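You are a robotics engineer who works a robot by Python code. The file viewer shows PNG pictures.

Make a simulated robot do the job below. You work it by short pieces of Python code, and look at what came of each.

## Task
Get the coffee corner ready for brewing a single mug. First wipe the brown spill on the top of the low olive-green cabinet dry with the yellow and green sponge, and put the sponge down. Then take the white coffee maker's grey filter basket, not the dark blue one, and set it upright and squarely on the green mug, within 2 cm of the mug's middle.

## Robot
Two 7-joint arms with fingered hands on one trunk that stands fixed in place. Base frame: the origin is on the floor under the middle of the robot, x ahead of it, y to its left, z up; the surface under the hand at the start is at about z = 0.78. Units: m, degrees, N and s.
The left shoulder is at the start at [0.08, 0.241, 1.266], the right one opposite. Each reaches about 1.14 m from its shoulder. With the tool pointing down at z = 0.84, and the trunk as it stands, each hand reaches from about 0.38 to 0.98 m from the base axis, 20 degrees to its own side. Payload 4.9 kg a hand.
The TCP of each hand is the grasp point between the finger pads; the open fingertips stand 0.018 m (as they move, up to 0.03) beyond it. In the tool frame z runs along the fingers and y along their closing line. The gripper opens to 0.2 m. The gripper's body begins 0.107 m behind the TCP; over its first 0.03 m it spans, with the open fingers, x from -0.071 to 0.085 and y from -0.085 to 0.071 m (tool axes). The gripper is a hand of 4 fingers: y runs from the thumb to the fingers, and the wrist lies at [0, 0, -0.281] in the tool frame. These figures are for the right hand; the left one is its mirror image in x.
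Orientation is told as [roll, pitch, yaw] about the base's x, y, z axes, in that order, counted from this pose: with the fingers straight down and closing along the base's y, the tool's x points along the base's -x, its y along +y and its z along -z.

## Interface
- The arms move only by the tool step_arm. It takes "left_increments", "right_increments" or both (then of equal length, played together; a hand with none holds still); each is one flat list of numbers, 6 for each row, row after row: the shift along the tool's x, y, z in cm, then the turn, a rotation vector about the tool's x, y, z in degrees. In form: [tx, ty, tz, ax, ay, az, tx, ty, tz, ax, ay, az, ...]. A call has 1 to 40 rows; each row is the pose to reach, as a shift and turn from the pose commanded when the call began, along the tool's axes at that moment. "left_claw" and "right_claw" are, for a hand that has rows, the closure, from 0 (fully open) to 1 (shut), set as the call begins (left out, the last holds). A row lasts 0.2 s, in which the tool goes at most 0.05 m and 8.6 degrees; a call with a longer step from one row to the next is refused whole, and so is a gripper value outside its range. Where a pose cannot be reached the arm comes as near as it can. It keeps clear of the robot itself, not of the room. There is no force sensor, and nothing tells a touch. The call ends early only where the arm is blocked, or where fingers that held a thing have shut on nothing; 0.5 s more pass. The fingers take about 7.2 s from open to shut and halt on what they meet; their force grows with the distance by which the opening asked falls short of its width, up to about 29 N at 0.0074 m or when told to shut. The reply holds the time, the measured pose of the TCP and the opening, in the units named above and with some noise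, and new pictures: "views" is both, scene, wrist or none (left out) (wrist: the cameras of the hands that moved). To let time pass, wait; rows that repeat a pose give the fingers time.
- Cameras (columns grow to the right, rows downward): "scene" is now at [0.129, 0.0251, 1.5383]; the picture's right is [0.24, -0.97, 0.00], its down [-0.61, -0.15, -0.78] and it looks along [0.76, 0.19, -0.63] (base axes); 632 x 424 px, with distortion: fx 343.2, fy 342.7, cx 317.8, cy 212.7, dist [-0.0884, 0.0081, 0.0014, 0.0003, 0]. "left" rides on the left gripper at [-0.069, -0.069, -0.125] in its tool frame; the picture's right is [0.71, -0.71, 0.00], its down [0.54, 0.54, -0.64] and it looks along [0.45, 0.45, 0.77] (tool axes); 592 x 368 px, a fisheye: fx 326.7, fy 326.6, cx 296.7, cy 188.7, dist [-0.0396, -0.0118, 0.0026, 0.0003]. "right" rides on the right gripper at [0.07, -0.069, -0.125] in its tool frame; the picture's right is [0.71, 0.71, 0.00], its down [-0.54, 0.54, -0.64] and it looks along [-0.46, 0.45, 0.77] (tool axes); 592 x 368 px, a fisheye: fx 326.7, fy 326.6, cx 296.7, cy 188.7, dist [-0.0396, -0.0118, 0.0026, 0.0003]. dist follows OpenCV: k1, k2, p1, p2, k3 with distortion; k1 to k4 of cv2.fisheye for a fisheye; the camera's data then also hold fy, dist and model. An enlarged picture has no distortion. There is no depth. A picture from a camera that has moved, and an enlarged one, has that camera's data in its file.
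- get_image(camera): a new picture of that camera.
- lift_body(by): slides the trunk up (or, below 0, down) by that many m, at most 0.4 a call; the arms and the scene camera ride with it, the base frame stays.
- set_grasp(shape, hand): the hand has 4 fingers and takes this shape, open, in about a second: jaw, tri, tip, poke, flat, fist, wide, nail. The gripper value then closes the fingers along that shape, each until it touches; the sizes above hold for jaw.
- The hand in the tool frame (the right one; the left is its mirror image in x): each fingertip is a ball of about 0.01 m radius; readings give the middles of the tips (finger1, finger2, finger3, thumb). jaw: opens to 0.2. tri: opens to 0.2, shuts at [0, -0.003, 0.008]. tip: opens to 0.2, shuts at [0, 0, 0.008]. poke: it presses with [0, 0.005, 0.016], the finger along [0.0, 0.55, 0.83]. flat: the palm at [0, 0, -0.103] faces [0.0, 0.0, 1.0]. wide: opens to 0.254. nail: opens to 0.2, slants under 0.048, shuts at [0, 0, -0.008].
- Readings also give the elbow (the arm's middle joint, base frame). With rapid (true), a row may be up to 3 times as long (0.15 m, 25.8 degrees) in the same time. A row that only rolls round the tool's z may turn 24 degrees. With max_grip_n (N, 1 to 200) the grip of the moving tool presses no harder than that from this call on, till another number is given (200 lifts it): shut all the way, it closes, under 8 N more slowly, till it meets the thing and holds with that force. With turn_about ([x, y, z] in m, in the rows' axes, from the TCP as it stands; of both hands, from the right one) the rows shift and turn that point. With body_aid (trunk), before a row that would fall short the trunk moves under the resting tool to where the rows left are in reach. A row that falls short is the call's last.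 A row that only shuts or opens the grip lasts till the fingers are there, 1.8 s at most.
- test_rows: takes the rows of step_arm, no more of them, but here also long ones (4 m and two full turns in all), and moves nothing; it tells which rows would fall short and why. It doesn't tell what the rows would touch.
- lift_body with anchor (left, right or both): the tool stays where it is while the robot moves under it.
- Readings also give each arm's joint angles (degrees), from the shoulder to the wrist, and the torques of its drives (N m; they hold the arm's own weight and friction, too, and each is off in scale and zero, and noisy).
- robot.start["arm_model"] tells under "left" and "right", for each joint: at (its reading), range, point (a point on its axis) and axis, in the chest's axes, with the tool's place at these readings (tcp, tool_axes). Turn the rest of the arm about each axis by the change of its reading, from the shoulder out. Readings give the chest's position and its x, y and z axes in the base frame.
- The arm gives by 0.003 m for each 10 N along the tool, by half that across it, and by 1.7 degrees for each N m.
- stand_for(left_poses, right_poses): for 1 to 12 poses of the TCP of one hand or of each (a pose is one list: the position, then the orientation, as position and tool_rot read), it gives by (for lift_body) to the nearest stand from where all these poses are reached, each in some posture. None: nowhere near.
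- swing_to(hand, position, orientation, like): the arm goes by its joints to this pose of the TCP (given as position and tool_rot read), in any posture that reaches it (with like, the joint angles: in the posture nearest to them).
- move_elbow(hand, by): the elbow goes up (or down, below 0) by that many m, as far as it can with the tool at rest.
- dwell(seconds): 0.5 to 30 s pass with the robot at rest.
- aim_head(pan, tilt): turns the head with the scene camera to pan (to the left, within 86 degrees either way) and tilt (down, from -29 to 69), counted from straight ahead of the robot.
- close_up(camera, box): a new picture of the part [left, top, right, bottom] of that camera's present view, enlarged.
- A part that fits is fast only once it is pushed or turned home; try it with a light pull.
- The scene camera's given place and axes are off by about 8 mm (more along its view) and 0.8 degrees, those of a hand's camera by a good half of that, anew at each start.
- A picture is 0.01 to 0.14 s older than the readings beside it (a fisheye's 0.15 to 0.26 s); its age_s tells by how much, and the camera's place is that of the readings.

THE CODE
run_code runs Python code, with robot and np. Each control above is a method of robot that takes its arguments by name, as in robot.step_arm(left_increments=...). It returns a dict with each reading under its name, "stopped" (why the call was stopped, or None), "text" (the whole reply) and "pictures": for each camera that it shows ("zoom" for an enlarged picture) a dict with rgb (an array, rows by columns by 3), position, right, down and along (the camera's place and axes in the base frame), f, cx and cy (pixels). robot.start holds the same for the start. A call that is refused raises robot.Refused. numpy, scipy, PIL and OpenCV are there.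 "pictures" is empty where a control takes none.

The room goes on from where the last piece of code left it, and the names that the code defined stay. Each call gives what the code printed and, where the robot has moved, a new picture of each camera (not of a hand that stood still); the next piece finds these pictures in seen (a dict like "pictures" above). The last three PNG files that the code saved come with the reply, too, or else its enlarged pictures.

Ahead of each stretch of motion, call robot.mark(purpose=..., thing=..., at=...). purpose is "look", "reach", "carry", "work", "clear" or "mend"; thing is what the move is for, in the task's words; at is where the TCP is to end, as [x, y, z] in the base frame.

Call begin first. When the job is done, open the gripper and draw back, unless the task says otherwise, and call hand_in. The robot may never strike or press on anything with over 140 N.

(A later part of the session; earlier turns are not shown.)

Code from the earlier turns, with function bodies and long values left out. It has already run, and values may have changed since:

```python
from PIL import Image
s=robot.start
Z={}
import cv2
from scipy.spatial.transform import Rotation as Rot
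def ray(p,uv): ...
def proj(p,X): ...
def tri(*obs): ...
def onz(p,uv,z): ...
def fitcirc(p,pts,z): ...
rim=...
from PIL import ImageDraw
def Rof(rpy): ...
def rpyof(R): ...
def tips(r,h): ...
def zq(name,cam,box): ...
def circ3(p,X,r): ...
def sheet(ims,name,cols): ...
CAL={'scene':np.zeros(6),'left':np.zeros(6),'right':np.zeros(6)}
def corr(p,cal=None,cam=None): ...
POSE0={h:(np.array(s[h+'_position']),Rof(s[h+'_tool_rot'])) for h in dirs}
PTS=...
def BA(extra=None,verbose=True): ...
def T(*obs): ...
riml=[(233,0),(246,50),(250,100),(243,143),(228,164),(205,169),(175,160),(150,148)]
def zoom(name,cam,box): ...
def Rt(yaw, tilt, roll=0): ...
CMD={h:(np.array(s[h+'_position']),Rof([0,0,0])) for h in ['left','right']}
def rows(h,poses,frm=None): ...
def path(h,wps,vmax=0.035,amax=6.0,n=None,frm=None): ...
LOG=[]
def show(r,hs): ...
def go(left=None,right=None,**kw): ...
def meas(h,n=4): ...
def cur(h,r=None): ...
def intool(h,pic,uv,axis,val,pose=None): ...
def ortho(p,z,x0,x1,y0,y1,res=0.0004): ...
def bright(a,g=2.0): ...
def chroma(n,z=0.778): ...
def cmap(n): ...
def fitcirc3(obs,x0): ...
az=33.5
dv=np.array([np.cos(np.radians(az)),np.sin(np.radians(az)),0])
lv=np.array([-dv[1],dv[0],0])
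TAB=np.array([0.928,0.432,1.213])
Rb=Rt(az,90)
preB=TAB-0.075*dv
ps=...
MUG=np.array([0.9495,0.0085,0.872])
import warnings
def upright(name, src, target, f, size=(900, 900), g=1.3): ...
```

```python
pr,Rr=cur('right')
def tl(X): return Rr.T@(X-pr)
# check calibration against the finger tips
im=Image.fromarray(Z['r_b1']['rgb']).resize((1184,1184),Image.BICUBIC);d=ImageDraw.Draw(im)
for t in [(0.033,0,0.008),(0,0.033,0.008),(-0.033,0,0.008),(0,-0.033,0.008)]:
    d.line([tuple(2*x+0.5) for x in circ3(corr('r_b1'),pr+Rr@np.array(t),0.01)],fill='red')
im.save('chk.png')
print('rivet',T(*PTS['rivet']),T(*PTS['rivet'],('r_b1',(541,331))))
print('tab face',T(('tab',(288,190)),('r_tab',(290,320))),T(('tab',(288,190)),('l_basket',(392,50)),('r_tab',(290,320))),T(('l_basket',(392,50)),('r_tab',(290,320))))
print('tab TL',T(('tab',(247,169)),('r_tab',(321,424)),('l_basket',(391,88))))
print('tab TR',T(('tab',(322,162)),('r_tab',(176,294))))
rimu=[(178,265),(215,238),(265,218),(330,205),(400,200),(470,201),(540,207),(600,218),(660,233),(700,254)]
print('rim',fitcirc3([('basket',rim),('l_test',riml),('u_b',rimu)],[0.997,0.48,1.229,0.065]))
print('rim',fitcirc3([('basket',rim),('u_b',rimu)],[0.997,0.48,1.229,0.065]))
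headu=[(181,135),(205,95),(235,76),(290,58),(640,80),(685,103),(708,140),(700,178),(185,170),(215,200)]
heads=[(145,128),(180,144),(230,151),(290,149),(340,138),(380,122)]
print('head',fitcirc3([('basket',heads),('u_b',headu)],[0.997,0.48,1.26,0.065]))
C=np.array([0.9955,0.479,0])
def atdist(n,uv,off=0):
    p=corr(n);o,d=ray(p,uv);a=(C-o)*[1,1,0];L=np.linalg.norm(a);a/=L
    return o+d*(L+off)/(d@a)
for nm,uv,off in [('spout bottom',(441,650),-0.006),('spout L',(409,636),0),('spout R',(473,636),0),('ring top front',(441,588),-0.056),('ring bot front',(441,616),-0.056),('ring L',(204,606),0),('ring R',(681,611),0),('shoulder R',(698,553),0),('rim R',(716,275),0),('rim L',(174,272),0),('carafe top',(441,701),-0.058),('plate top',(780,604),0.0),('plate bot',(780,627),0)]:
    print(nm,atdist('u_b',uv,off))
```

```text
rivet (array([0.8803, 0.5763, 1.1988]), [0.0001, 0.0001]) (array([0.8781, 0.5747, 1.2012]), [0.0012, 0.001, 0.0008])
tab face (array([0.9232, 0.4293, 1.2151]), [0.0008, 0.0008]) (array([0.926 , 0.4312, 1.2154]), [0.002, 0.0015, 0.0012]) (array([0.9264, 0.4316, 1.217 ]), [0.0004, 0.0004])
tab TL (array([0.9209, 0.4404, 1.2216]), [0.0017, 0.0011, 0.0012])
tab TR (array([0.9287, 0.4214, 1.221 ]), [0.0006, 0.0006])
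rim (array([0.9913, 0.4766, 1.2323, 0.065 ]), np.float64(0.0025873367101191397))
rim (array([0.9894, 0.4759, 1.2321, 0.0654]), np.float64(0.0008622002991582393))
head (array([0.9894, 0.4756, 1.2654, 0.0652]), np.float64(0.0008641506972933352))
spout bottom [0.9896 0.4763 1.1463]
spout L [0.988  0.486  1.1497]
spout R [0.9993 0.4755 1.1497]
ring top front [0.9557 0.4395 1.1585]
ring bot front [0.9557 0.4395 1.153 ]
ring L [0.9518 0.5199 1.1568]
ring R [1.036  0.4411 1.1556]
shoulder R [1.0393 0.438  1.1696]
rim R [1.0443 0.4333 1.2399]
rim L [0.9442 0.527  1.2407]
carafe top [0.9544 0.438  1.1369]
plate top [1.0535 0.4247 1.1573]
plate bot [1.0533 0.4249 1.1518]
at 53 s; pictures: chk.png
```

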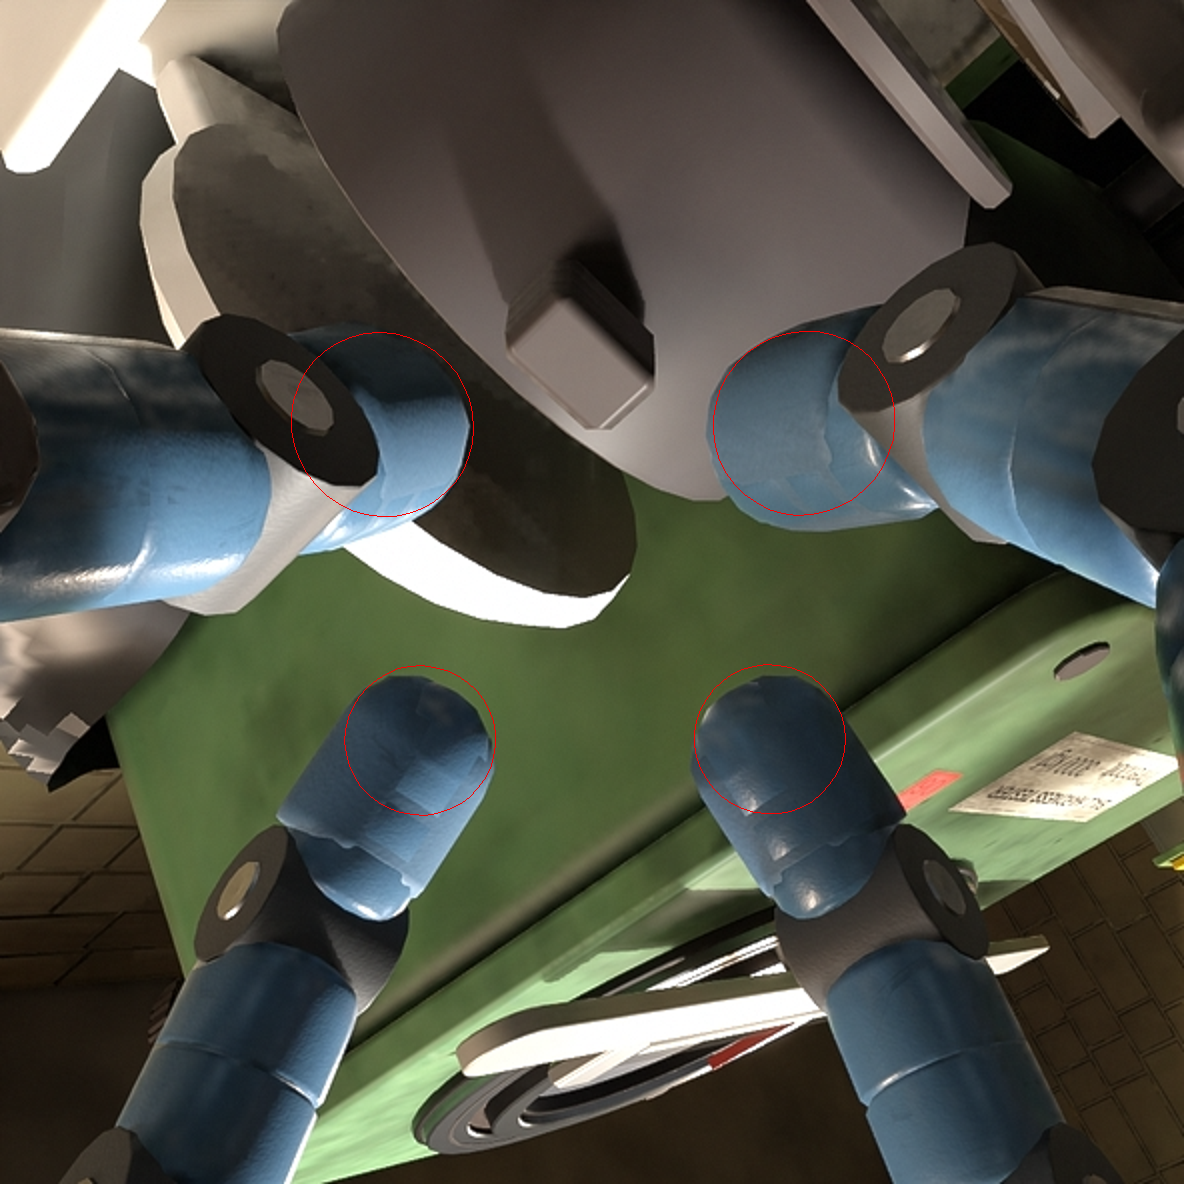

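```python
TAB=np.array([0.9245,0.4302,1.2155])
def tb(X): X=X-TAB;return np.array([X@dv,X@lv,X[2]])
for uv in [(283,149),(413,272),(414,335),(278,200)]: print(tb(onz(corr('r_tab'),uv,1.2085)))
CMD['right']=cur('right')
ps=path('right',[(TAB-0.02*dv,Rb)],vmax=0.02)
r=go(right=ps,right_claw=0.82)
p=robot.get_image(camera='right')['pictures']['right'];uv=proj(corr(p,cam='right'),TAB)[0];print(uv)
zoom('r_tab2','right',[uv[0]-75,uv[1]-55,uv[0]+75,uv[1]+95])
zoom('s_tab2','scene',[222,88,272,128])
```

```text
[ 0.014  -0.0086 -0.007 ]
[ 0.0145  0.0098 -0.007 ]
[-0.0007  0.0091 -0.007 ]
[ 0.0008 -0.0091 -0.007 ]
t 55.0 stopped None chest [0.0056, 0.0053, 1.2664]
right [0.9059, 0.4177, 1.2155] [-156.0, -89.6, -170.3] cmd [0.9078 0.4192 1.2155] [ 33.5 -90.    0. ] w 0.0356
  q [-9.4, 87.1, -92.1, 64.4, -6.3, -40.4, 5.5] tau [-5.2, 44.15, 17.54, 3.34, -1.42, -0.45, 0.36] elbow [0.5131, -0.1271, 1.2426]
  tips [[0.0274, -0.0002, 0.0079], [-0.0005, 0.0283, 0.0084], [-0.0284, -0.0005, 0.0086], [-0.0003, -0.0282, 0.0074]]
[298.9174 142.1393]
at 55 s; pictures: scene, right, r_tab2.png, s_tab2.png
```

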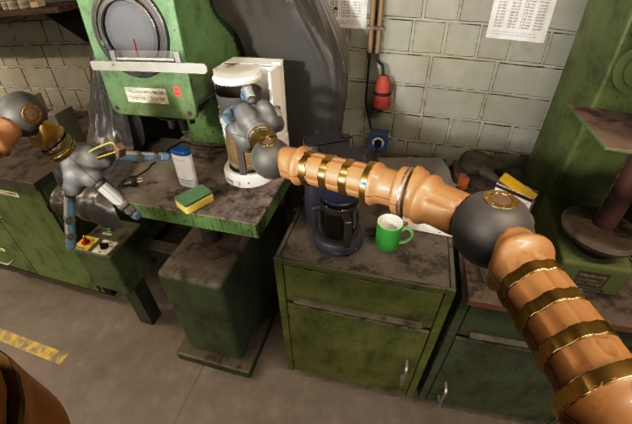

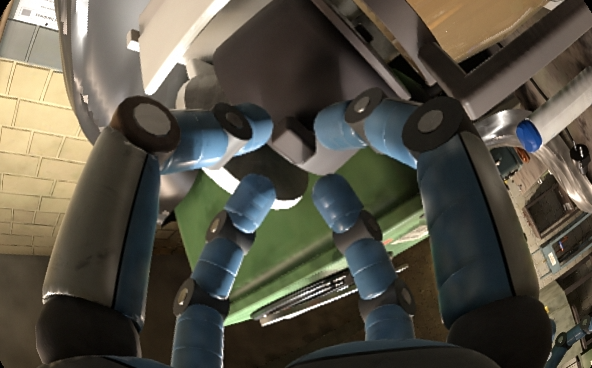

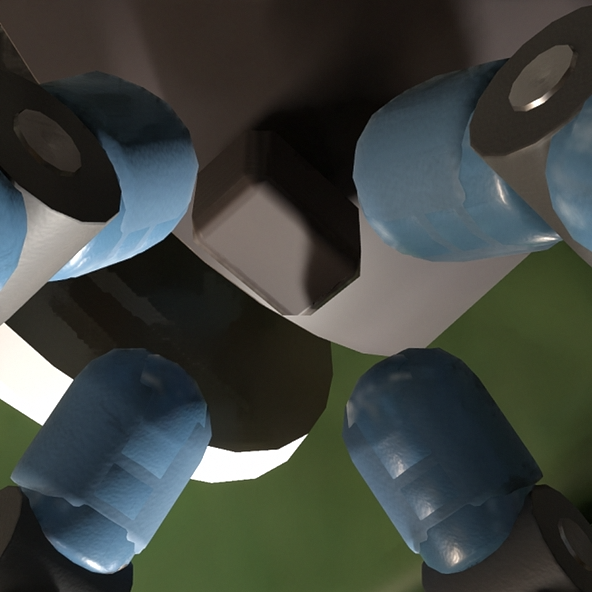

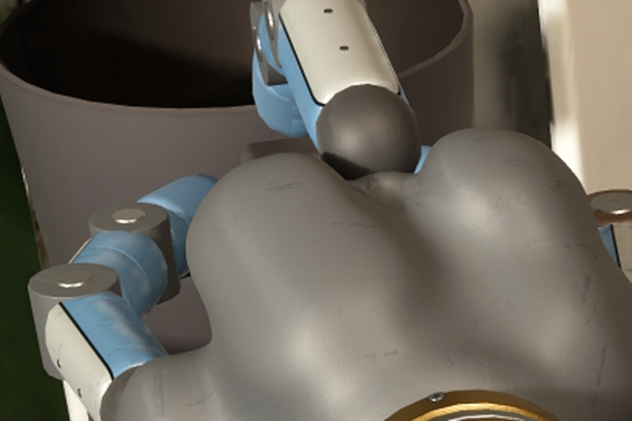

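```python
zoom('r_f2','right',[325,180,425,320])
zoom('r_tab3','right',[268,110,326,172])
zq('r_b4','right',[160,0,480,190]);zq('r_b5','right',[300,0,450,110])
upright('u_b2',['r_b4','r_b5','r_tab2'],[0.99,0.476,1.195],1000,g=1.6)
```

```text
at 55 s; pictures: r_f2.png, r_tab3.png, u_b2.png
```

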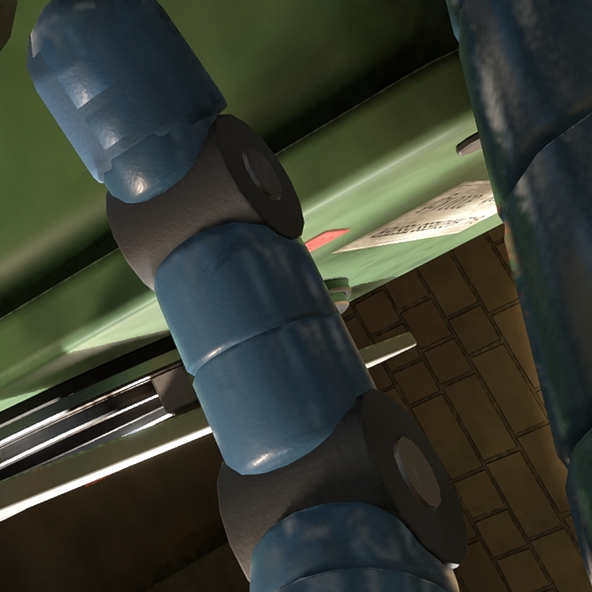

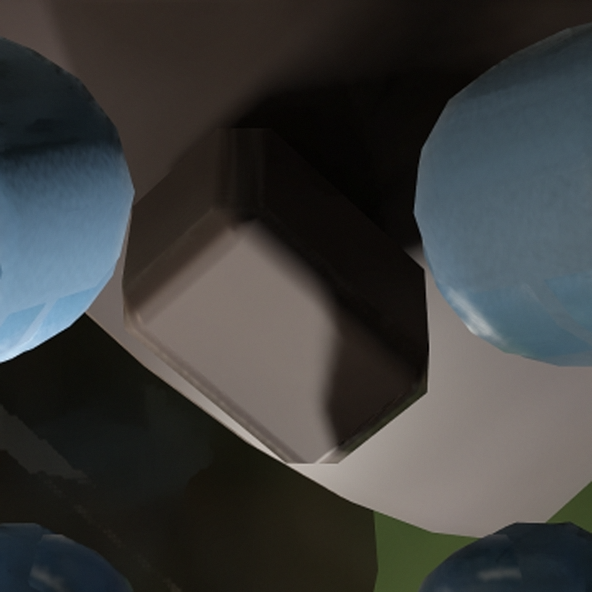

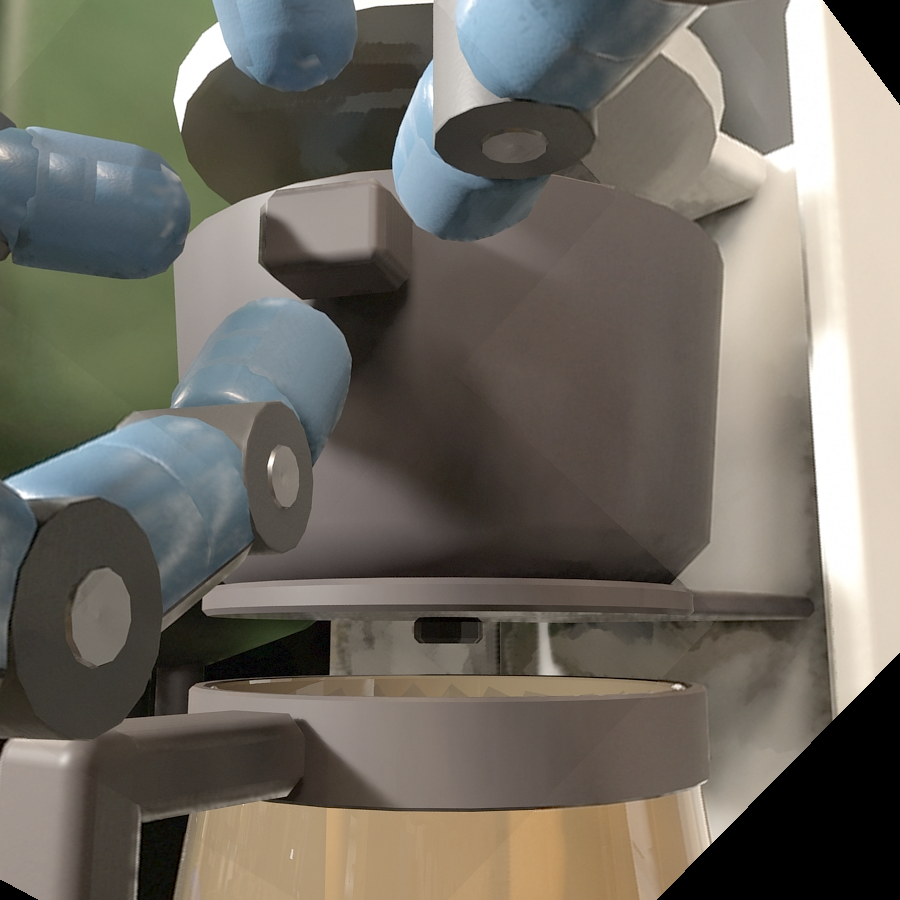

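```python
pr,Rr=cur('right');print(Rr[:,2],Rb[:,2],Rr[:,0])
pairs=[((300,429),(288,463)),((343,429),(339,463)),((414,364),(427,392)),((168,305),(124,326)),((283,149),(272,129)),((413,272),(425,268))]
for a,b in pairs:
    X,e=T(('r_tab',a),('r_tab3',b));print(tb(X),e)
# local check of the scene camera
for uvr,uvs,w in [((263,174),(126,216),0.0098),((419,473),(70,283),0.0112)]:
    c=intool('right',corr('r_f2'),uvr,0,w);c2=c*[-1,1,1];X=pr+Rr@c2
    o,d=ray(corr('s_tab2'),uvs);off=(X-o)-d*((X-o)@d);print('cap',c,'scene offset',np.array([off@dv,off@lv,off[2]]))
print('face',tb(T(('tab',(288,190)),('r_tab3',(278,340)))[0]),tb(T(('tab2',(297,234)),('r_tab3',(278,340)))[0]),tb(T(('l_basket',(392,50)),('r_tab3',(278,340)))[0]))
print('spout',T(('u_b',(441,650)),('u_b2',(448,643))))
print('rim',fitcirc3([('basket',rim),('u_b',rimu),('u_b2',[(190,230),(240,201),(290,186),(350,173),(590,181),(640,195),(690,220)])],[0.99,0.476,1.232,0.065]))
print('tcp',tb(pr))
```

```text
[0.8319 0.5548 0.0064] [ 0.8339  0.5519 -0.    ] [ 0.0069  0.0012 -1.    ]
[-0.0152  0.0022  0.0031] [0.001, 0.001]
[-0.0147  0.0052  0.0006] [0.0011, 0.0011]
[-0.0143  0.0053 -0.0083] [0.0012, 0.0012]
[-0.0184 -0.0157  0.0013] [0.001, 0.001]
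[-0.0071 -0.015  -0.0124] [0.0009, 0.0009]
[-0.0037  0.0026 -0.0113] [0.0012, 0.0012]
cap [ 0.0098  0.0416 -0.0176] scene offset [-0.0015 -0.0067 -0.0027]
cap [ 0.0112  0.0574 -0.0537] scene offset [-0.0009 -0.0091 -0.0012]
face [-0.0043 -0.0003  0.001 ] [-0.0039 -0.0004  0.0013] [0.0008 0.0007 0.0042]
spout (array([0.9918, 0.4788, 1.1478]), [0.0014, 0.0014])
rim (array([0.9876, 0.4746, 1.2327, 0.0652]), np.float64(0.002006415358294613))
tcp [-0.0224 -0.0002  0.    ]
at 55 s; pictures: none, as the robot has not moved
```

```python
for n in ['tab','tab2','s_b1','s_tab2']:print(n,Z[n]['position'],Z[n]['along'],Z[n]['right'])
for i in range(3):
    p=robot.get_image(camera='right')['pictures']['right'];print(p['position'],p['along'],p['right'])
A=np.array([p['right'],p['down'],p['along']]);print('cam in tool',Rr.T@(p['position']-pr),A@Rr)
print('start cam in tool',POSE0['right'][1].T@(s['pictures']['right']['position']-POSE0['right'][0]),np.array([s['pictures']['right'][k] for k in('right','down','along')])@POSE0['right'][1])
def FK(h,r):
    m=s['arm_model'][h];q=np.array(r[h+'_joint angles'])-m['at'];R=np.eye(3);t=np.zeros(3)
    for a,pt,dq in zip(m['axis'],m['point'],q):
        Q=Rot.from_rotvec(np.array(a)/np.linalg.norm(a)*dq,degrees=True).as_matrix();pt=np.array(pt)
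        t=t+R@(pt-Q@pt);R=R@Q
    Cx=np.array(r['chest axes']).T
    return np.array(r['chest position'])+Cx@(t+R@m['tcp']),Cx@R@np.array(m['tool_axes']).T
for r_ in LOG[-2:]:
    a,b=FK('right',r_);print(a,b[:,2],cur('right',r_)[0],cur('right',r_)[1][:,2])
zoom('s_f','scene',[212,78,296,134])
im=Image.fromarray(Z['s_f']['rgb']).resize((1264,842),Image.BICUBIC);d=ImageDraw.Draw(im)
for t in [(0.028,0,0.008),(0,0.028,0.008),(-0.028,0,0.008),(0,-0.028,0.008)]:
    d.line([tuple(2*x+0.5) for x in circ3(corr('s_f'),pr+Rr@np.array(t),0.01)],fill='red')
for t in [(-0.0098,0.0416,-0.0176),(-0.0112,0.0574,-0.0537),(-0.0112,-0.0574,-0.0537)]:
    d.line([tuple(2*x+0.5) for x in circ3(corr('s_f'),pr+Rr@np.array(t),0.002)],fill='yellow')
im.save('chk.png')
```

```text
tab [0.129  0.0251 1.5383] [ 0.7553  0.1906 -0.627 ] [ 0.2448 -0.9696  0.0001]
tab2 [0.1279 0.0263 1.5384] [ 0.7558  0.1901 -0.6266] [ 0.2447 -0.9696  0.001 ]
s_b1 [0.1279 0.0284 1.5388] [ 0.7558  0.1893 -0.6269] [ 0.2448 -0.9696  0.0023]
s_tab2 [0.128  0.0286 1.5388] [ 0.7557  0.1892 -0.627 ] [ 0.2448 -0.9696  0.0025]
[0.8403 0.2909 1.1468] [0.3823 0.8031 0.4571] [-0.3886  0.5885 -0.709 ]
[0.8403 0.2909 1.1468] [0.3823 0.8031 0.4571] [-0.3886  0.5885 -0.709 ]
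[0.8403 0.2909 1.1468] [0.3823 0.8031 0.4571] [-0.3886  0.5885 -0.709 ]
cam in tool [ 0.0681 -0.0689 -0.1254] [[ 0.707   0.7072 -0.0013]
 [-0.5427  0.5414 -0.6421]
 [-0.4535  0.4547  0.7666]]
start cam in tool [ 0.0717 -0.0685 -0.124 ] [[ 0.709   0.7052  0.0018]
 [-0.5404  0.545  -0.641 ]
 [-0.453   0.4535  0.7675]]
[0.8556 0.3904 1.2187] [0.8304 0.5572 0.0037] [0.8634 0.3908 1.2143] [ 0.8319  0.5548 -0.0028]
[0.9007 0.4164 1.2211] [0.8324 0.5543 0.0093] [0.9059 0.4177 1.2155] [0.8319 0.5548 0.0064]
at 55 s; pictures: s_f.png, chk.png
```

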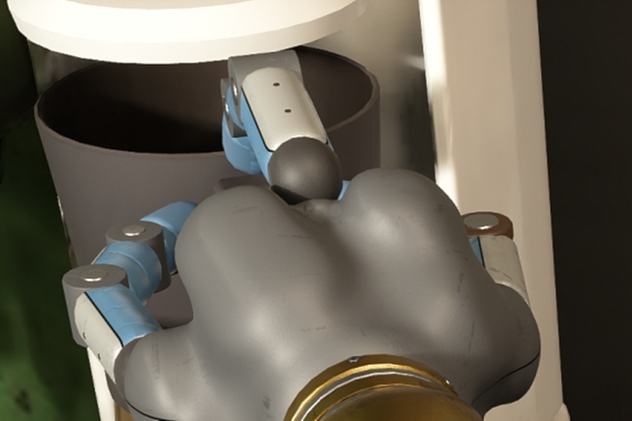

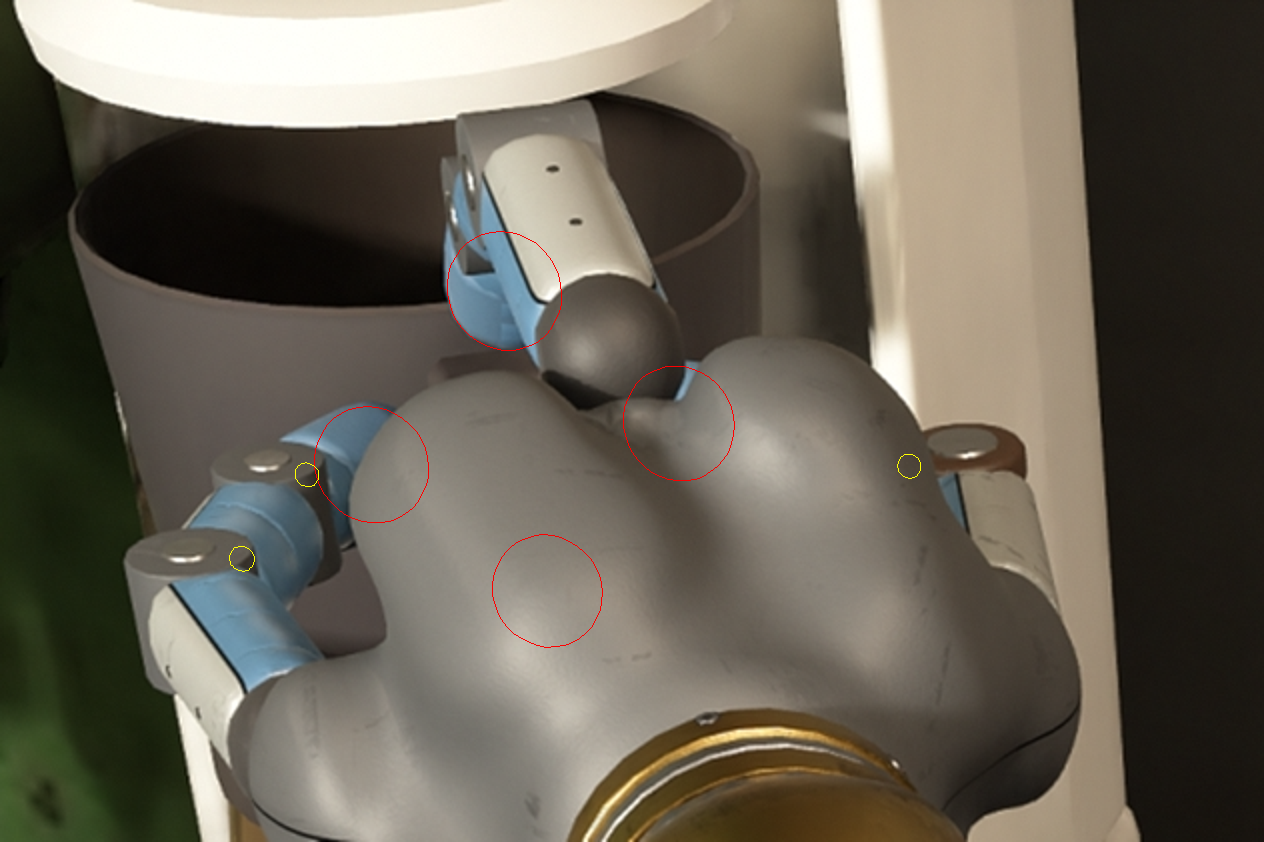

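```python
for nm,t in [('f1',(0.028,0,0.008)),('f2',(0,0.028,0.008)),('f3',(-0.028,0,0.008)),('th',(0,-0.028,0.008))]:
    c=circ3(corr('r_tab2'),pr+Rr@np.array(t),0.01);print(nm,c.min(0).round(),c.max(0).round())
print(Z['r_tab2']['f'])
X,e=T(('s_tab2',(297,192)),('r_tab3',(278,340)));print('face in tool',Rr.T@(X-pr),e,tb(X))
X,e=T(('s_tab2',(256,171)),('r_tab3',(313,458)));print('TL in tool',Rr.T@(X-pr),e,tb(X))
X,e=T(('s_tab2',(331,164)),('r_tab3',(132,314)));print('TR in tool',Rr.T@(X-pr),e,tb(X))
rims=[(36,110),(50,127),(80,141),(120,149),(160,153),(200,153),(340,135),(365,117),(379,92),(372,72),(345,55),(45,88),(70,71)]
x,e=fitcirc3([('s_f',rims),('u_b2',[(190,230),(240,201),(290,186),(350,173),(590,181),(640,195),(690,220)])],[0.99,0.476,1.232,0.065]);print(x,e,Rr.T@(x[:3]-pr))
```

```text
f1 [375.  69.] [540. 236.]
f2 [363. 331.] [503. 471.]
f3 [ 86. 333.] [226. 472.]
th [51. 71.] [215. 237.]
1216.7
face in tool [-0.0007  0.0001  0.0181] [0.0019, 0.0019] [-0.0043  0.      0.0008]
TL in tool [-0.0072  0.01    0.0188] [0.0016, 0.0016] [-0.0037  0.01    0.0073]
TR in tool [-0.0068 -0.0096  0.0178] [0.0018, 0.0018] [-0.0046 -0.0097  0.007 ]
[0.986  0.4731 1.2334 0.0653] 0.002857775566529162 [-0.0173  0.0016  0.0975]
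at 55 s; pictures: none, as the robot has not moved
```

```python
c0=corr('r_tip0');p0,Rr0=POSE0['right']
CT=dict(o=Rr0.T@(c0['position']-p0),A=Rr0.T@np.array([c0['right'],c0['down'],c0['along']]).T)
def hc(n,pose):
    p=dict(Z[n] if isinstance(n,str) else n);P,R=pose
    p['position']=P+R@CT['o'];p['right'],p['down'],p['along']=(R@CT['A']).T;p['cam']='virt';return p
for nm,t in [('f1',(0.028,0,0.008)),('f2',(0,0.028,0.008)),('f3',(-0.028,0,0.008)),('th',(0,-0.028,0.008))]:
    c=circ3(hc('r_tab2',(pr,Rr)),pr+Rr@np.array(t),0.01);print(nm,c.min(0).round(),c.max(0).round())
H=hc('r_tab3',(pr,Rr))
for nm,a,b in [('face',(297,192),(278,340)),('TL',(256,171),(313,458)),('TR',(331,164),(132,314))]:
    X,e=tri((corr('s_tab2'),a),(H,b));print(nm,Rr.T@(X-pr),e,tb(X))
H1=hc('r_tab',cur('right',LOG[-2]))
for a,b in pairs:
    X,e=tri((H1,a),(H,b));print(tb(X),e)
```

```text
f1 [354.  95.] [517. 260.]
f2 [344. 352.] [483. 491.]
f3 [ 67. 353.] [207. 492.]
th [30. 95.] [194. 260.]
face [0.0014 0.0004 0.022 ] [0.0009, 0.0009] [-0.0004  0.0004 -0.0012]
TL [-0.0051  0.0104  0.0225] [0.0006, 0.0006] [0.     0.0103 0.0053]
TR [-0.0048 -0.0093  0.0217] [0.0009, 0.0009] [-0.0007 -0.0094  0.005 ]
[-0.0091  0.004   0.0026] [0.0, 0.0]
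[-0.0089  0.007  -0.0001] [0.0001, 0.0001]
[-0.0088  0.0069 -0.0094] [0.0001, 0.0001]
[-0.0099 -0.0135  0.0019] [0.0001, 0.0001]
[ 0.0016 -0.0129 -0.0125] [0.0, 0.0]
[ 0.0024  0.0043 -0.0123] [0.0001, 0.0001]
at 55 s; pictures: none, as the robot has not moved
```

```python
def azim(p,uv):
    o,d=ray(p,uv);return o,np.arctan2(d[1],d[0])
# scene: rim silhouette
o,a1=azim(corr('s_f'),(34.2,108));_,a2=azim(corr('s_f'),(380,88))
Dist=np.linalg.norm(np.array([0.989,0.475])-o[:2]);rad=Dist*np.sin((a1-a2)/2);print('rim radius',rad)
am=(a1+a2)/2
# hand view, re-referenced to the fixed camera place
c_old=corr('r_b4');c_new=hc('r_b4',(pr,Rr))
Q=np.array([c_new[k] for k in('right','down','along')]).T@np.array([c_old[k] for k in('right','down','along')])
U=dict(Z['u_b2']);U['position']=c_new['position']
for k in('right','down','along'):U[k]=Q@U[k]
oh,b1=azim(U,(174,283));_,b2=azim(U,(723,265))
Dh=(rad-0.0001)/np.sin((b1-b2)/2);bm=(b1+b2)/2
Cb=np.r_[oh[:2]+Dh*np.array([np.cos(bm),np.sin(bm)]),1.2155];print('centre by width',Cb,Rr.T@(Cb-pr))
tt=np.linalg.solve(np.array([[np.cos(am),-np.cos(bm)],[np.sin(am),-np.sin(bm)]]),oh[:2]-o[:2])
Cb2=np.r_[o[:2]+tt[0]*np.array([np.cos(am),np.sin(am)]),1.2155];print('centre by crossing',Cb2,Rr.T@(Cb2-pr))
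for uv in [(272,129),(425,268),(428,350),(268,208)]: print(intool('right',H,uv,0,0.0082,(pr,Rr)))
```

```text
rim radius 0.06560652438752294
centre by width [0.9902 0.4758 1.2155] [0.0006 0.0015 0.1024]
centre by crossing [0.9911 0.4768 1.2155] [0.0007 0.0019 0.1037]
[ 0.0082 -0.0083  0.036 ]
[0.0082 0.0096 0.0359]
[0.0082 0.009  0.0228]
[ 0.0082 -0.0087  0.023 ]
at 55 s; pictures: none, as the robot has not moved
```

```python
CMD['right']=(pr.copy(),Rr.copy())
GB=pr+Rr@np.array([0.0007,0.0004,0.0195])
r=go(right=[(pr+f*(GB-pr),Rr) for f in (0.25,0.6,0.87,1.0)])
r=go(right=[(GB,Rr)],right_claw=1.0,max_grip_n=25)
zoom('r_g1','right',[215,85,385,255])
zoom('s_g1','scene',[205,70,305,140])
zq('r_b6','right',[160,0,480,190]);zq('r_b7','right',[300,0,450,110])
upright('u_b3',['r_b6','r_b7','r_g1'],[0.99,0.476,1.195],850,g=1.6)
```

```text
t 56.1 stopped None chest [0.0066, 0.0042, 1.2634]
right [0.9213, 0.4296, 1.2162] [-156.6, -89.5, -169.8] cmd [0.9219 0.4289 1.2149] [-156.   -89.6 -170.3] w 0.0356
  q [-12.1, 88.1, -93.3, 58.6, -6.1, -37.3, 7.1] tau [-4.27, 44.86, 16.94, 3.7, -1.28, -0.6, 0.25] elbow [0.5066, -0.1088, 1.2446]
  tips [[0.0274, -0.0002, 0.0079], [-0.0005, 0.0283, 0.0084], [-0.0284, -0.0005, 0.0086], [-0.0003, -0.0282, 0.0074]]
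t 58.0 stopped None chest [0.0066, 0.004, 1.2635]
right [0.9212, 0.4292, 1.216] [-160.2, -89.7, -166.2] cmd [0.9219 0.4289 1.2149] [-156.   -89.6 -170.3] w 0.0183
  q [-12.1, 88.0, -93.3, 58.7, -6.1, -37.4, 7.1] tau [-4.74, 44.02, 16.95, 3.25, -1.33, -0.68, 0.26] elbow [0.5066, -0.1088, 1.2446]
  tips [[0.0146, 0.0, 0.0067], [-0.0002, 0.02, 0.0067], [-0.0141, -0.0006, 0.0074], [0.0005, -0.0197, 0.0073]]
at 58 s; pictures: scene, right, r_g1.png, s_g1.png, u_b3.png
```

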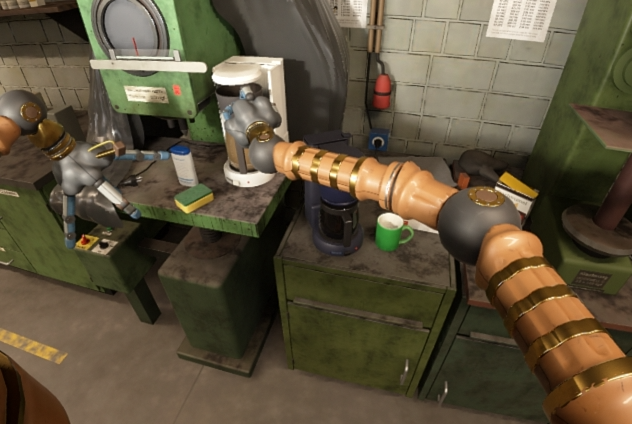

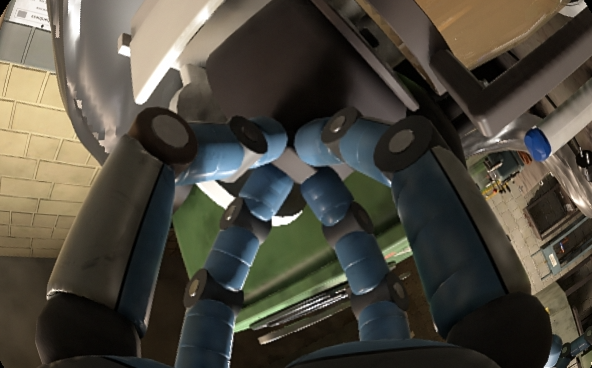

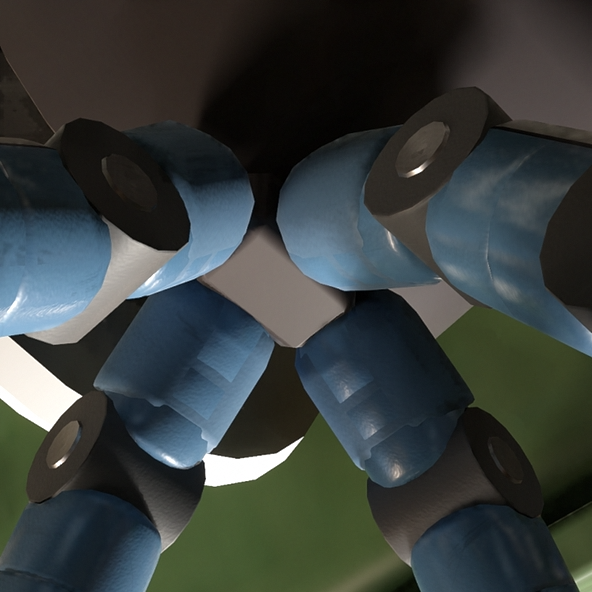

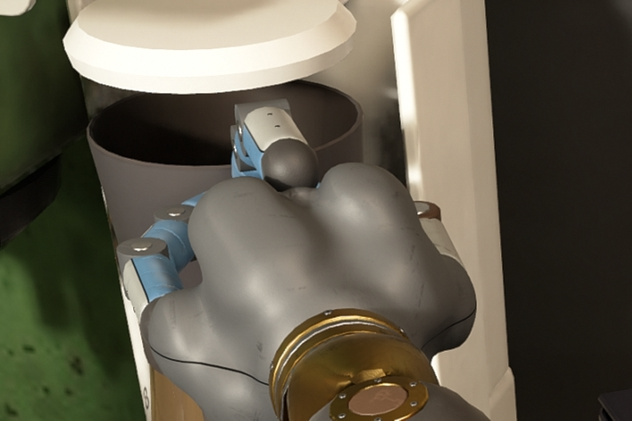

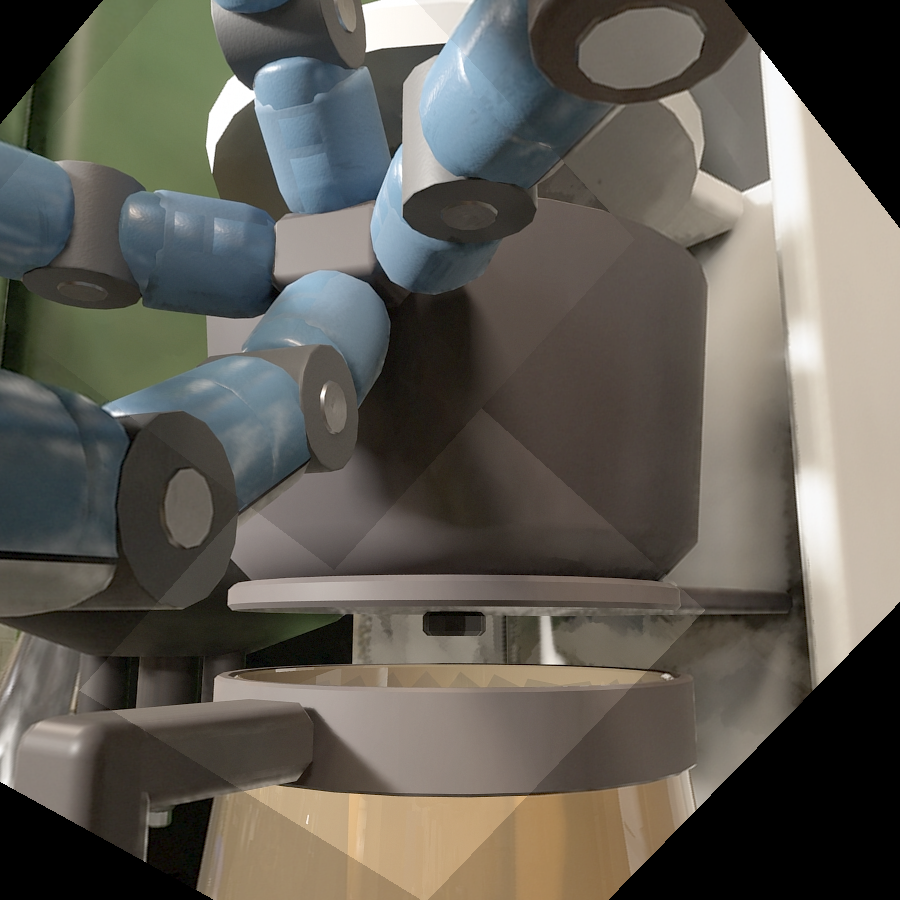

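```python
I=(np.zeros(3),np.eye(3))
print('face',intool('right',hc('r_g1',I),(276,284),1,0.0,I))
robot.mark(purpose='carry',thing="white coffee maker's grey filter basket",at=[0.875,-0.025,0.931])
r=go(right=[(GB+[0,0,dz],Rr) for dz in (0.003,0.008,0.014,0.019,0.021)])
zoom('r_g2','right',[215,85,385,255])
zoom('s_g2','scene',[205,70,305,140])
zq('r_b8','right',[160,0,480,190]);zq('r_b9','right',[300,0,450,110])
upright('u_b4',['r_b8','r_b9','r_g2'],[0.99,0.476,1.216],850,g=1.6)
```

```text
face [0.0005 0.     0.0068]
t 59.3 stopped None chest [0.0066, 0.0041, 1.2635]
right [0.9213, 0.4297, 1.2356] [-134.2, -89.8, 168.0] cmd [0.9219 0.4289 1.2359] [-156.   -89.6 -170.3] w 0.0182
  q [-12.0, 89.6, -92.9, 59.1, -3.2, -37.5, 5.0] tau [-4.49, 45.07, 17.17, 3.29, -1.52, -0.59, 0.27] elbow [0.5093, -0.1075, 1.2568]
  tips [[0.0146, 0.0, 0.0067], [-0.0002, 0.02, 0.0067], [-0.0141, -0.0006, 0.0074], [-0.0003, -0.0183, 0.0065]]
at 59 s; pictures: scene, right, r_g2.png, s_g2.png, u_b4.png
```

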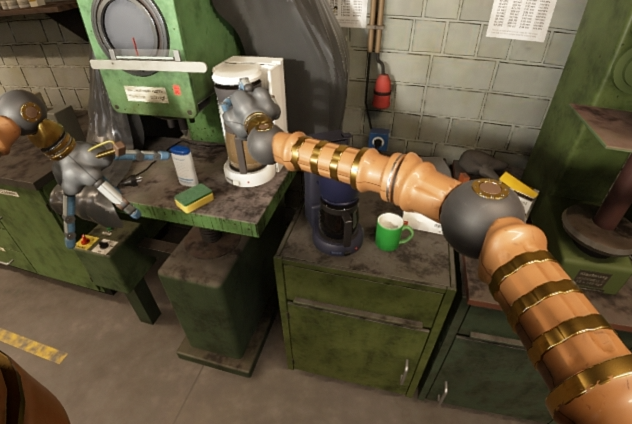

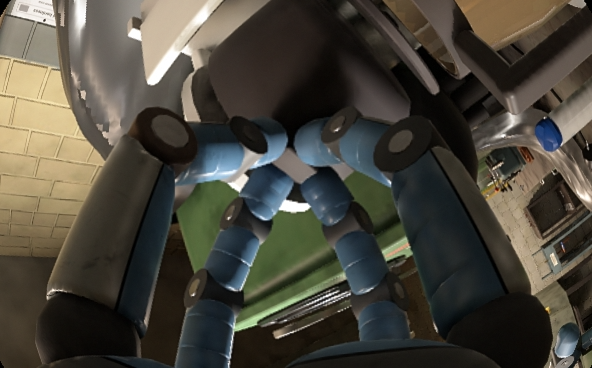

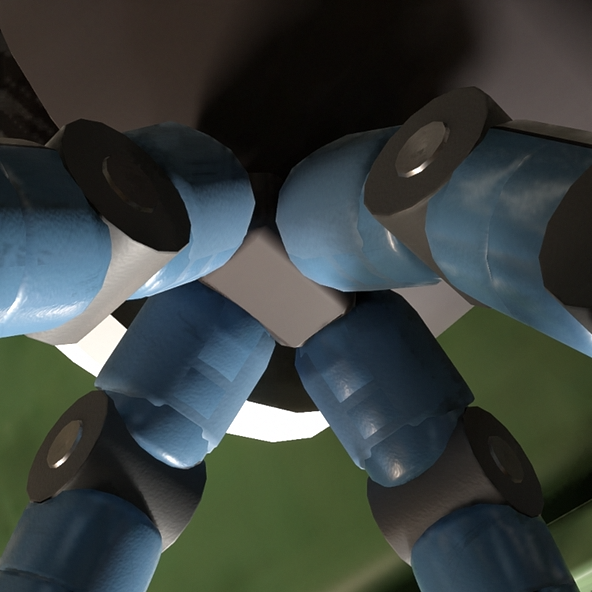

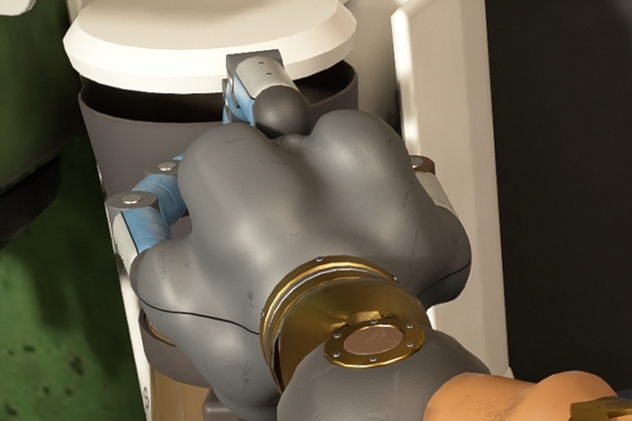

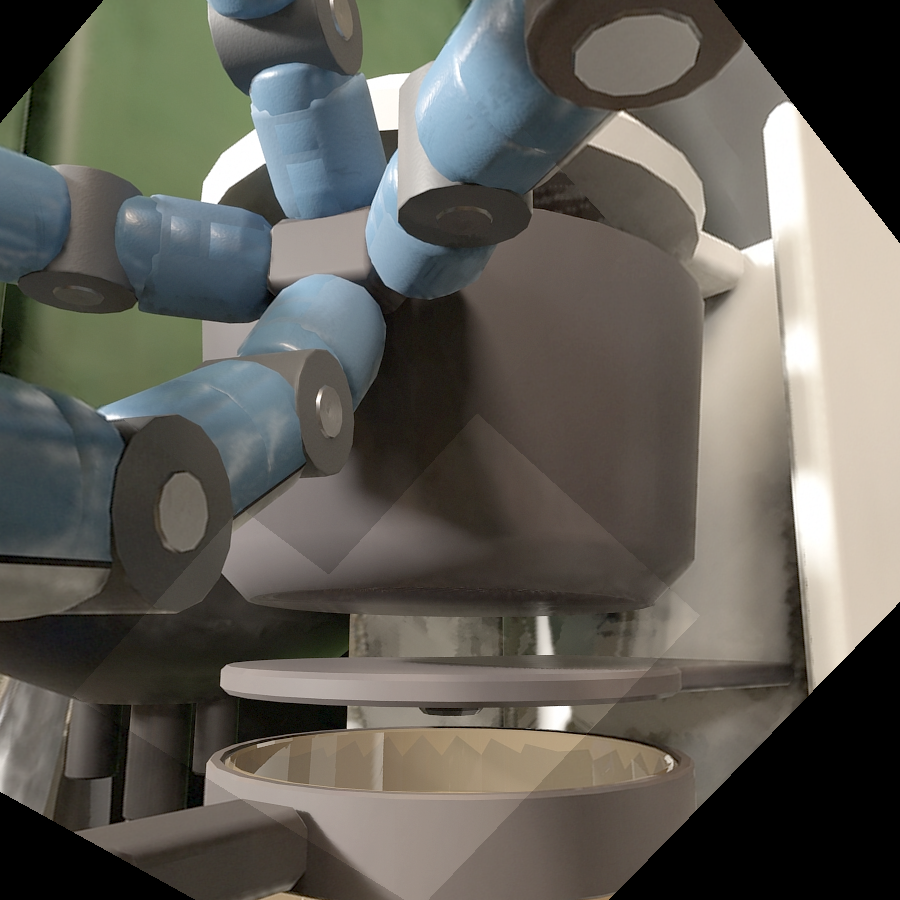

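```python
def Rz(a): return Rot.from_euler('z',a,degrees=True).as_matrix()
RG=cur('right',LOG[-2])[1]      # tool axes when the basket stood level
BT=np.array([0.057,0.001,0.085])  # middle of the basket's bottom in the tool frame
def tcp_for(b,da): R=Rz(da)@RG;return (np.array(b)-R@BT,R)
b0=CMD['right'][0]+RG@BT;print(b0)
wp=[tcp_for(b0-0.07*dv,0),tcp_for(b0-0.16*dv,0),tcp_for([0.79,0.25,1.165],-2),tcp_for([0.795,0.04,1.09],-6),tcp_for([0.865,-0.02,0.975],-8.5),tcp_for(MUG+[0,0,0.022],-8.5)]
ps=path('right',wp,vmax=0.028)
for p,R in ps:
    b=p+R@BT;print(p,b,'blue head',round(np.linalg.norm(b[:2]-[0.94,0.165])-0.133,3),'tab',round(np.linalg.norm(b[:2]-[0.9,0.09])-0.075,3))
t=robot.test_rows(right_increments=rows('right',ps))['text'];print(len(ps),t)
if t.startswith('every row'):
    robot.mark(purpose='carry',thing="white coffee maker's grey filter basket",at=list(map(float,tcp_for(MUG,-8.5)[0])))
    r=go(right=ps)
    zoom('s_m1','scene',[345,180,455,270])
    zq('r_m1','right',[160,0,480,190]);zq('r_m2','right',[300,0,450,110])
    upright('u_m1',['r_m1','r_m2'],MUG+[0,0,0.02],850,g=1.6)
```

```text
[0.9924 0.4768 1.1793]
[0.918  0.4263 1.2359] [0.9886 0.4743 1.1795] blue head 0.18 tab 0.319
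[0.9064 0.4186 1.2359] [0.9769 0.4666 1.1794] blue head 0.171 tab 0.309
[0.887  0.4058 1.2359] [0.9575 0.4537 1.1794] blue head 0.156 tab 0.293
[0.8638 0.3904 1.2359] [0.9343 0.4383 1.1793] blue head 0.14 tab 0.275
[0.8398 0.376  1.2359] [0.9104 0.424  1.1793] blue head 0.128 tab 0.259
[0.8157 0.362  1.2359] [0.8863 0.4099 1.1793] blue head 0.118 tab 0.245
[0.7933 0.3454 1.2359] [0.8639 0.3934 1.1793] blue head 0.108 tab 0.231
[0.7747 0.3247 1.2355] [0.8453 0.3725 1.1789] blue head 0.095 tab 0.213
[0.7578 0.3026 1.234 ] [0.8286 0.3501 1.1774] blue head 0.083 tab 0.195
[0.7427 0.2792 1.2317] [0.8137 0.3264 1.1751] blue head 0.072 tab 0.177
[0.73   0.2546 1.2288] [0.8014 0.3012 1.1722] blue head 0.061 tab 0.158
[0.7209 0.2285 1.2252] [0.7927 0.2745 1.1686] blue head 0.05 tab 0.138
[0.7178 0.2012 1.221 ] [0.79   0.2465 1.1645] blue head 0.038 tab 0.116
[0.7179 0.1737 1.2159] [0.7904 0.2186 1.1593] blue head 0.026 tab 0.094
[0.718  0.1466 1.2097] [0.7909 0.1908 1.1531] blue head 0.018 tab 0.074
[0.7181 0.1196 1.2024] [0.7914 0.1633 1.1458] blue head 0.016 tab 0.056
[0.7183 0.093  1.194 ] [0.7919 0.1361 1.1374] blue head 0.018 tab 0.042
[0.7186 0.0668 1.1844] [0.7926 0.1092 1.1278] blue head 0.025 tab 0.034
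[0.7189 0.0413 1.1732] [0.7933 0.083  1.1166] blue head 0.035 tab 0.032
[0.7194 0.0169 1.1596] [0.7942 0.0579 1.1031] blue head 0.048 tab 0.036
[ 0.7204 -0.0047  1.1422] [0.7956 0.0354 1.0857] blue head 0.061 tab 0.043
[ 0.728  -0.0216  1.1215] [0.8037 0.0177 1.0649] blue head 0.068 tab 0.045
[ 0.7399 -0.0348  1.1   ] [0.816  0.0036 1.0434] blue head 0.071 tab 0.045
[ 0.7539 -0.0454  1.0783] [ 0.8304 -0.0076  1.0218] blue head 0.071 tab 0.045
[ 0.7693 -0.0531  1.0565] [ 0.8461 -0.0159  0.9999] blue head 0.071 tab 0.044
[ 0.7859 -0.0569  1.0344] [ 0.8628 -0.0199  0.9778] blue head 0.067 tab 0.041
[ 0.8038 -0.0559  1.013 ] [ 0.8806 -0.0189  0.9564] blue head 0.06 tab 0.036
[ 0.8229 -0.0518  0.9932] [ 0.8998 -0.0148  0.9366] blue head 0.051 tab 0.03
[ 0.8428 -0.0446  0.975 ] [ 0.9196 -0.0076  0.9184] blue head 0.041 tab 0.025
[ 0.8594 -0.0364  0.961 ] [0.9363 0.0006 0.9044] blue head 0.031 tab 0.021
[ 0.8694 -0.0306  0.9531] [0.9462 0.0064 0.8965] blue head 0.026 tab 0.021
[ 0.8727 -0.0285  0.9506] [0.9495 0.0085 0.894 ] blue head 0.024 tab 0.02
32 every row is in reach
right fingertips at the last pose, as now bent (base frame): [[0.876, -0.025, 0.936], [0.868, -0.008, 0.951], [0.877, -0.025, 0.965], [0.884, -0.042, 0.951]]
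t 66.0 stopped None chest [0.0053, 0.0027, 1.2652]
right [0.8706, -0.03, 0.952] [-130.5, -89.6, 155.4] cmd [ 0.8727 -0.0285  0.9506] [-160.2  -89.7 -174.7] w 0.0182
  q [42.4, 67.3, -110.8, 98.6, -45.3, -41.9, 23.8] tau [-3.46, 31.73, 19.42, 8.97, -1.54, -1.34, 0.34] elbow [0.4076, -0.4885, 1.0776]
  tips [[0.0146, 0.0, 0.0067], [-0.0002, 0.02, 0.0067], [-0.0141, -0.0006, 0.0074], [-0.0003, -0.0183, 0.0065]]
at 66 s; pictures: scene, right, s_m1.png, u_m1.png
```

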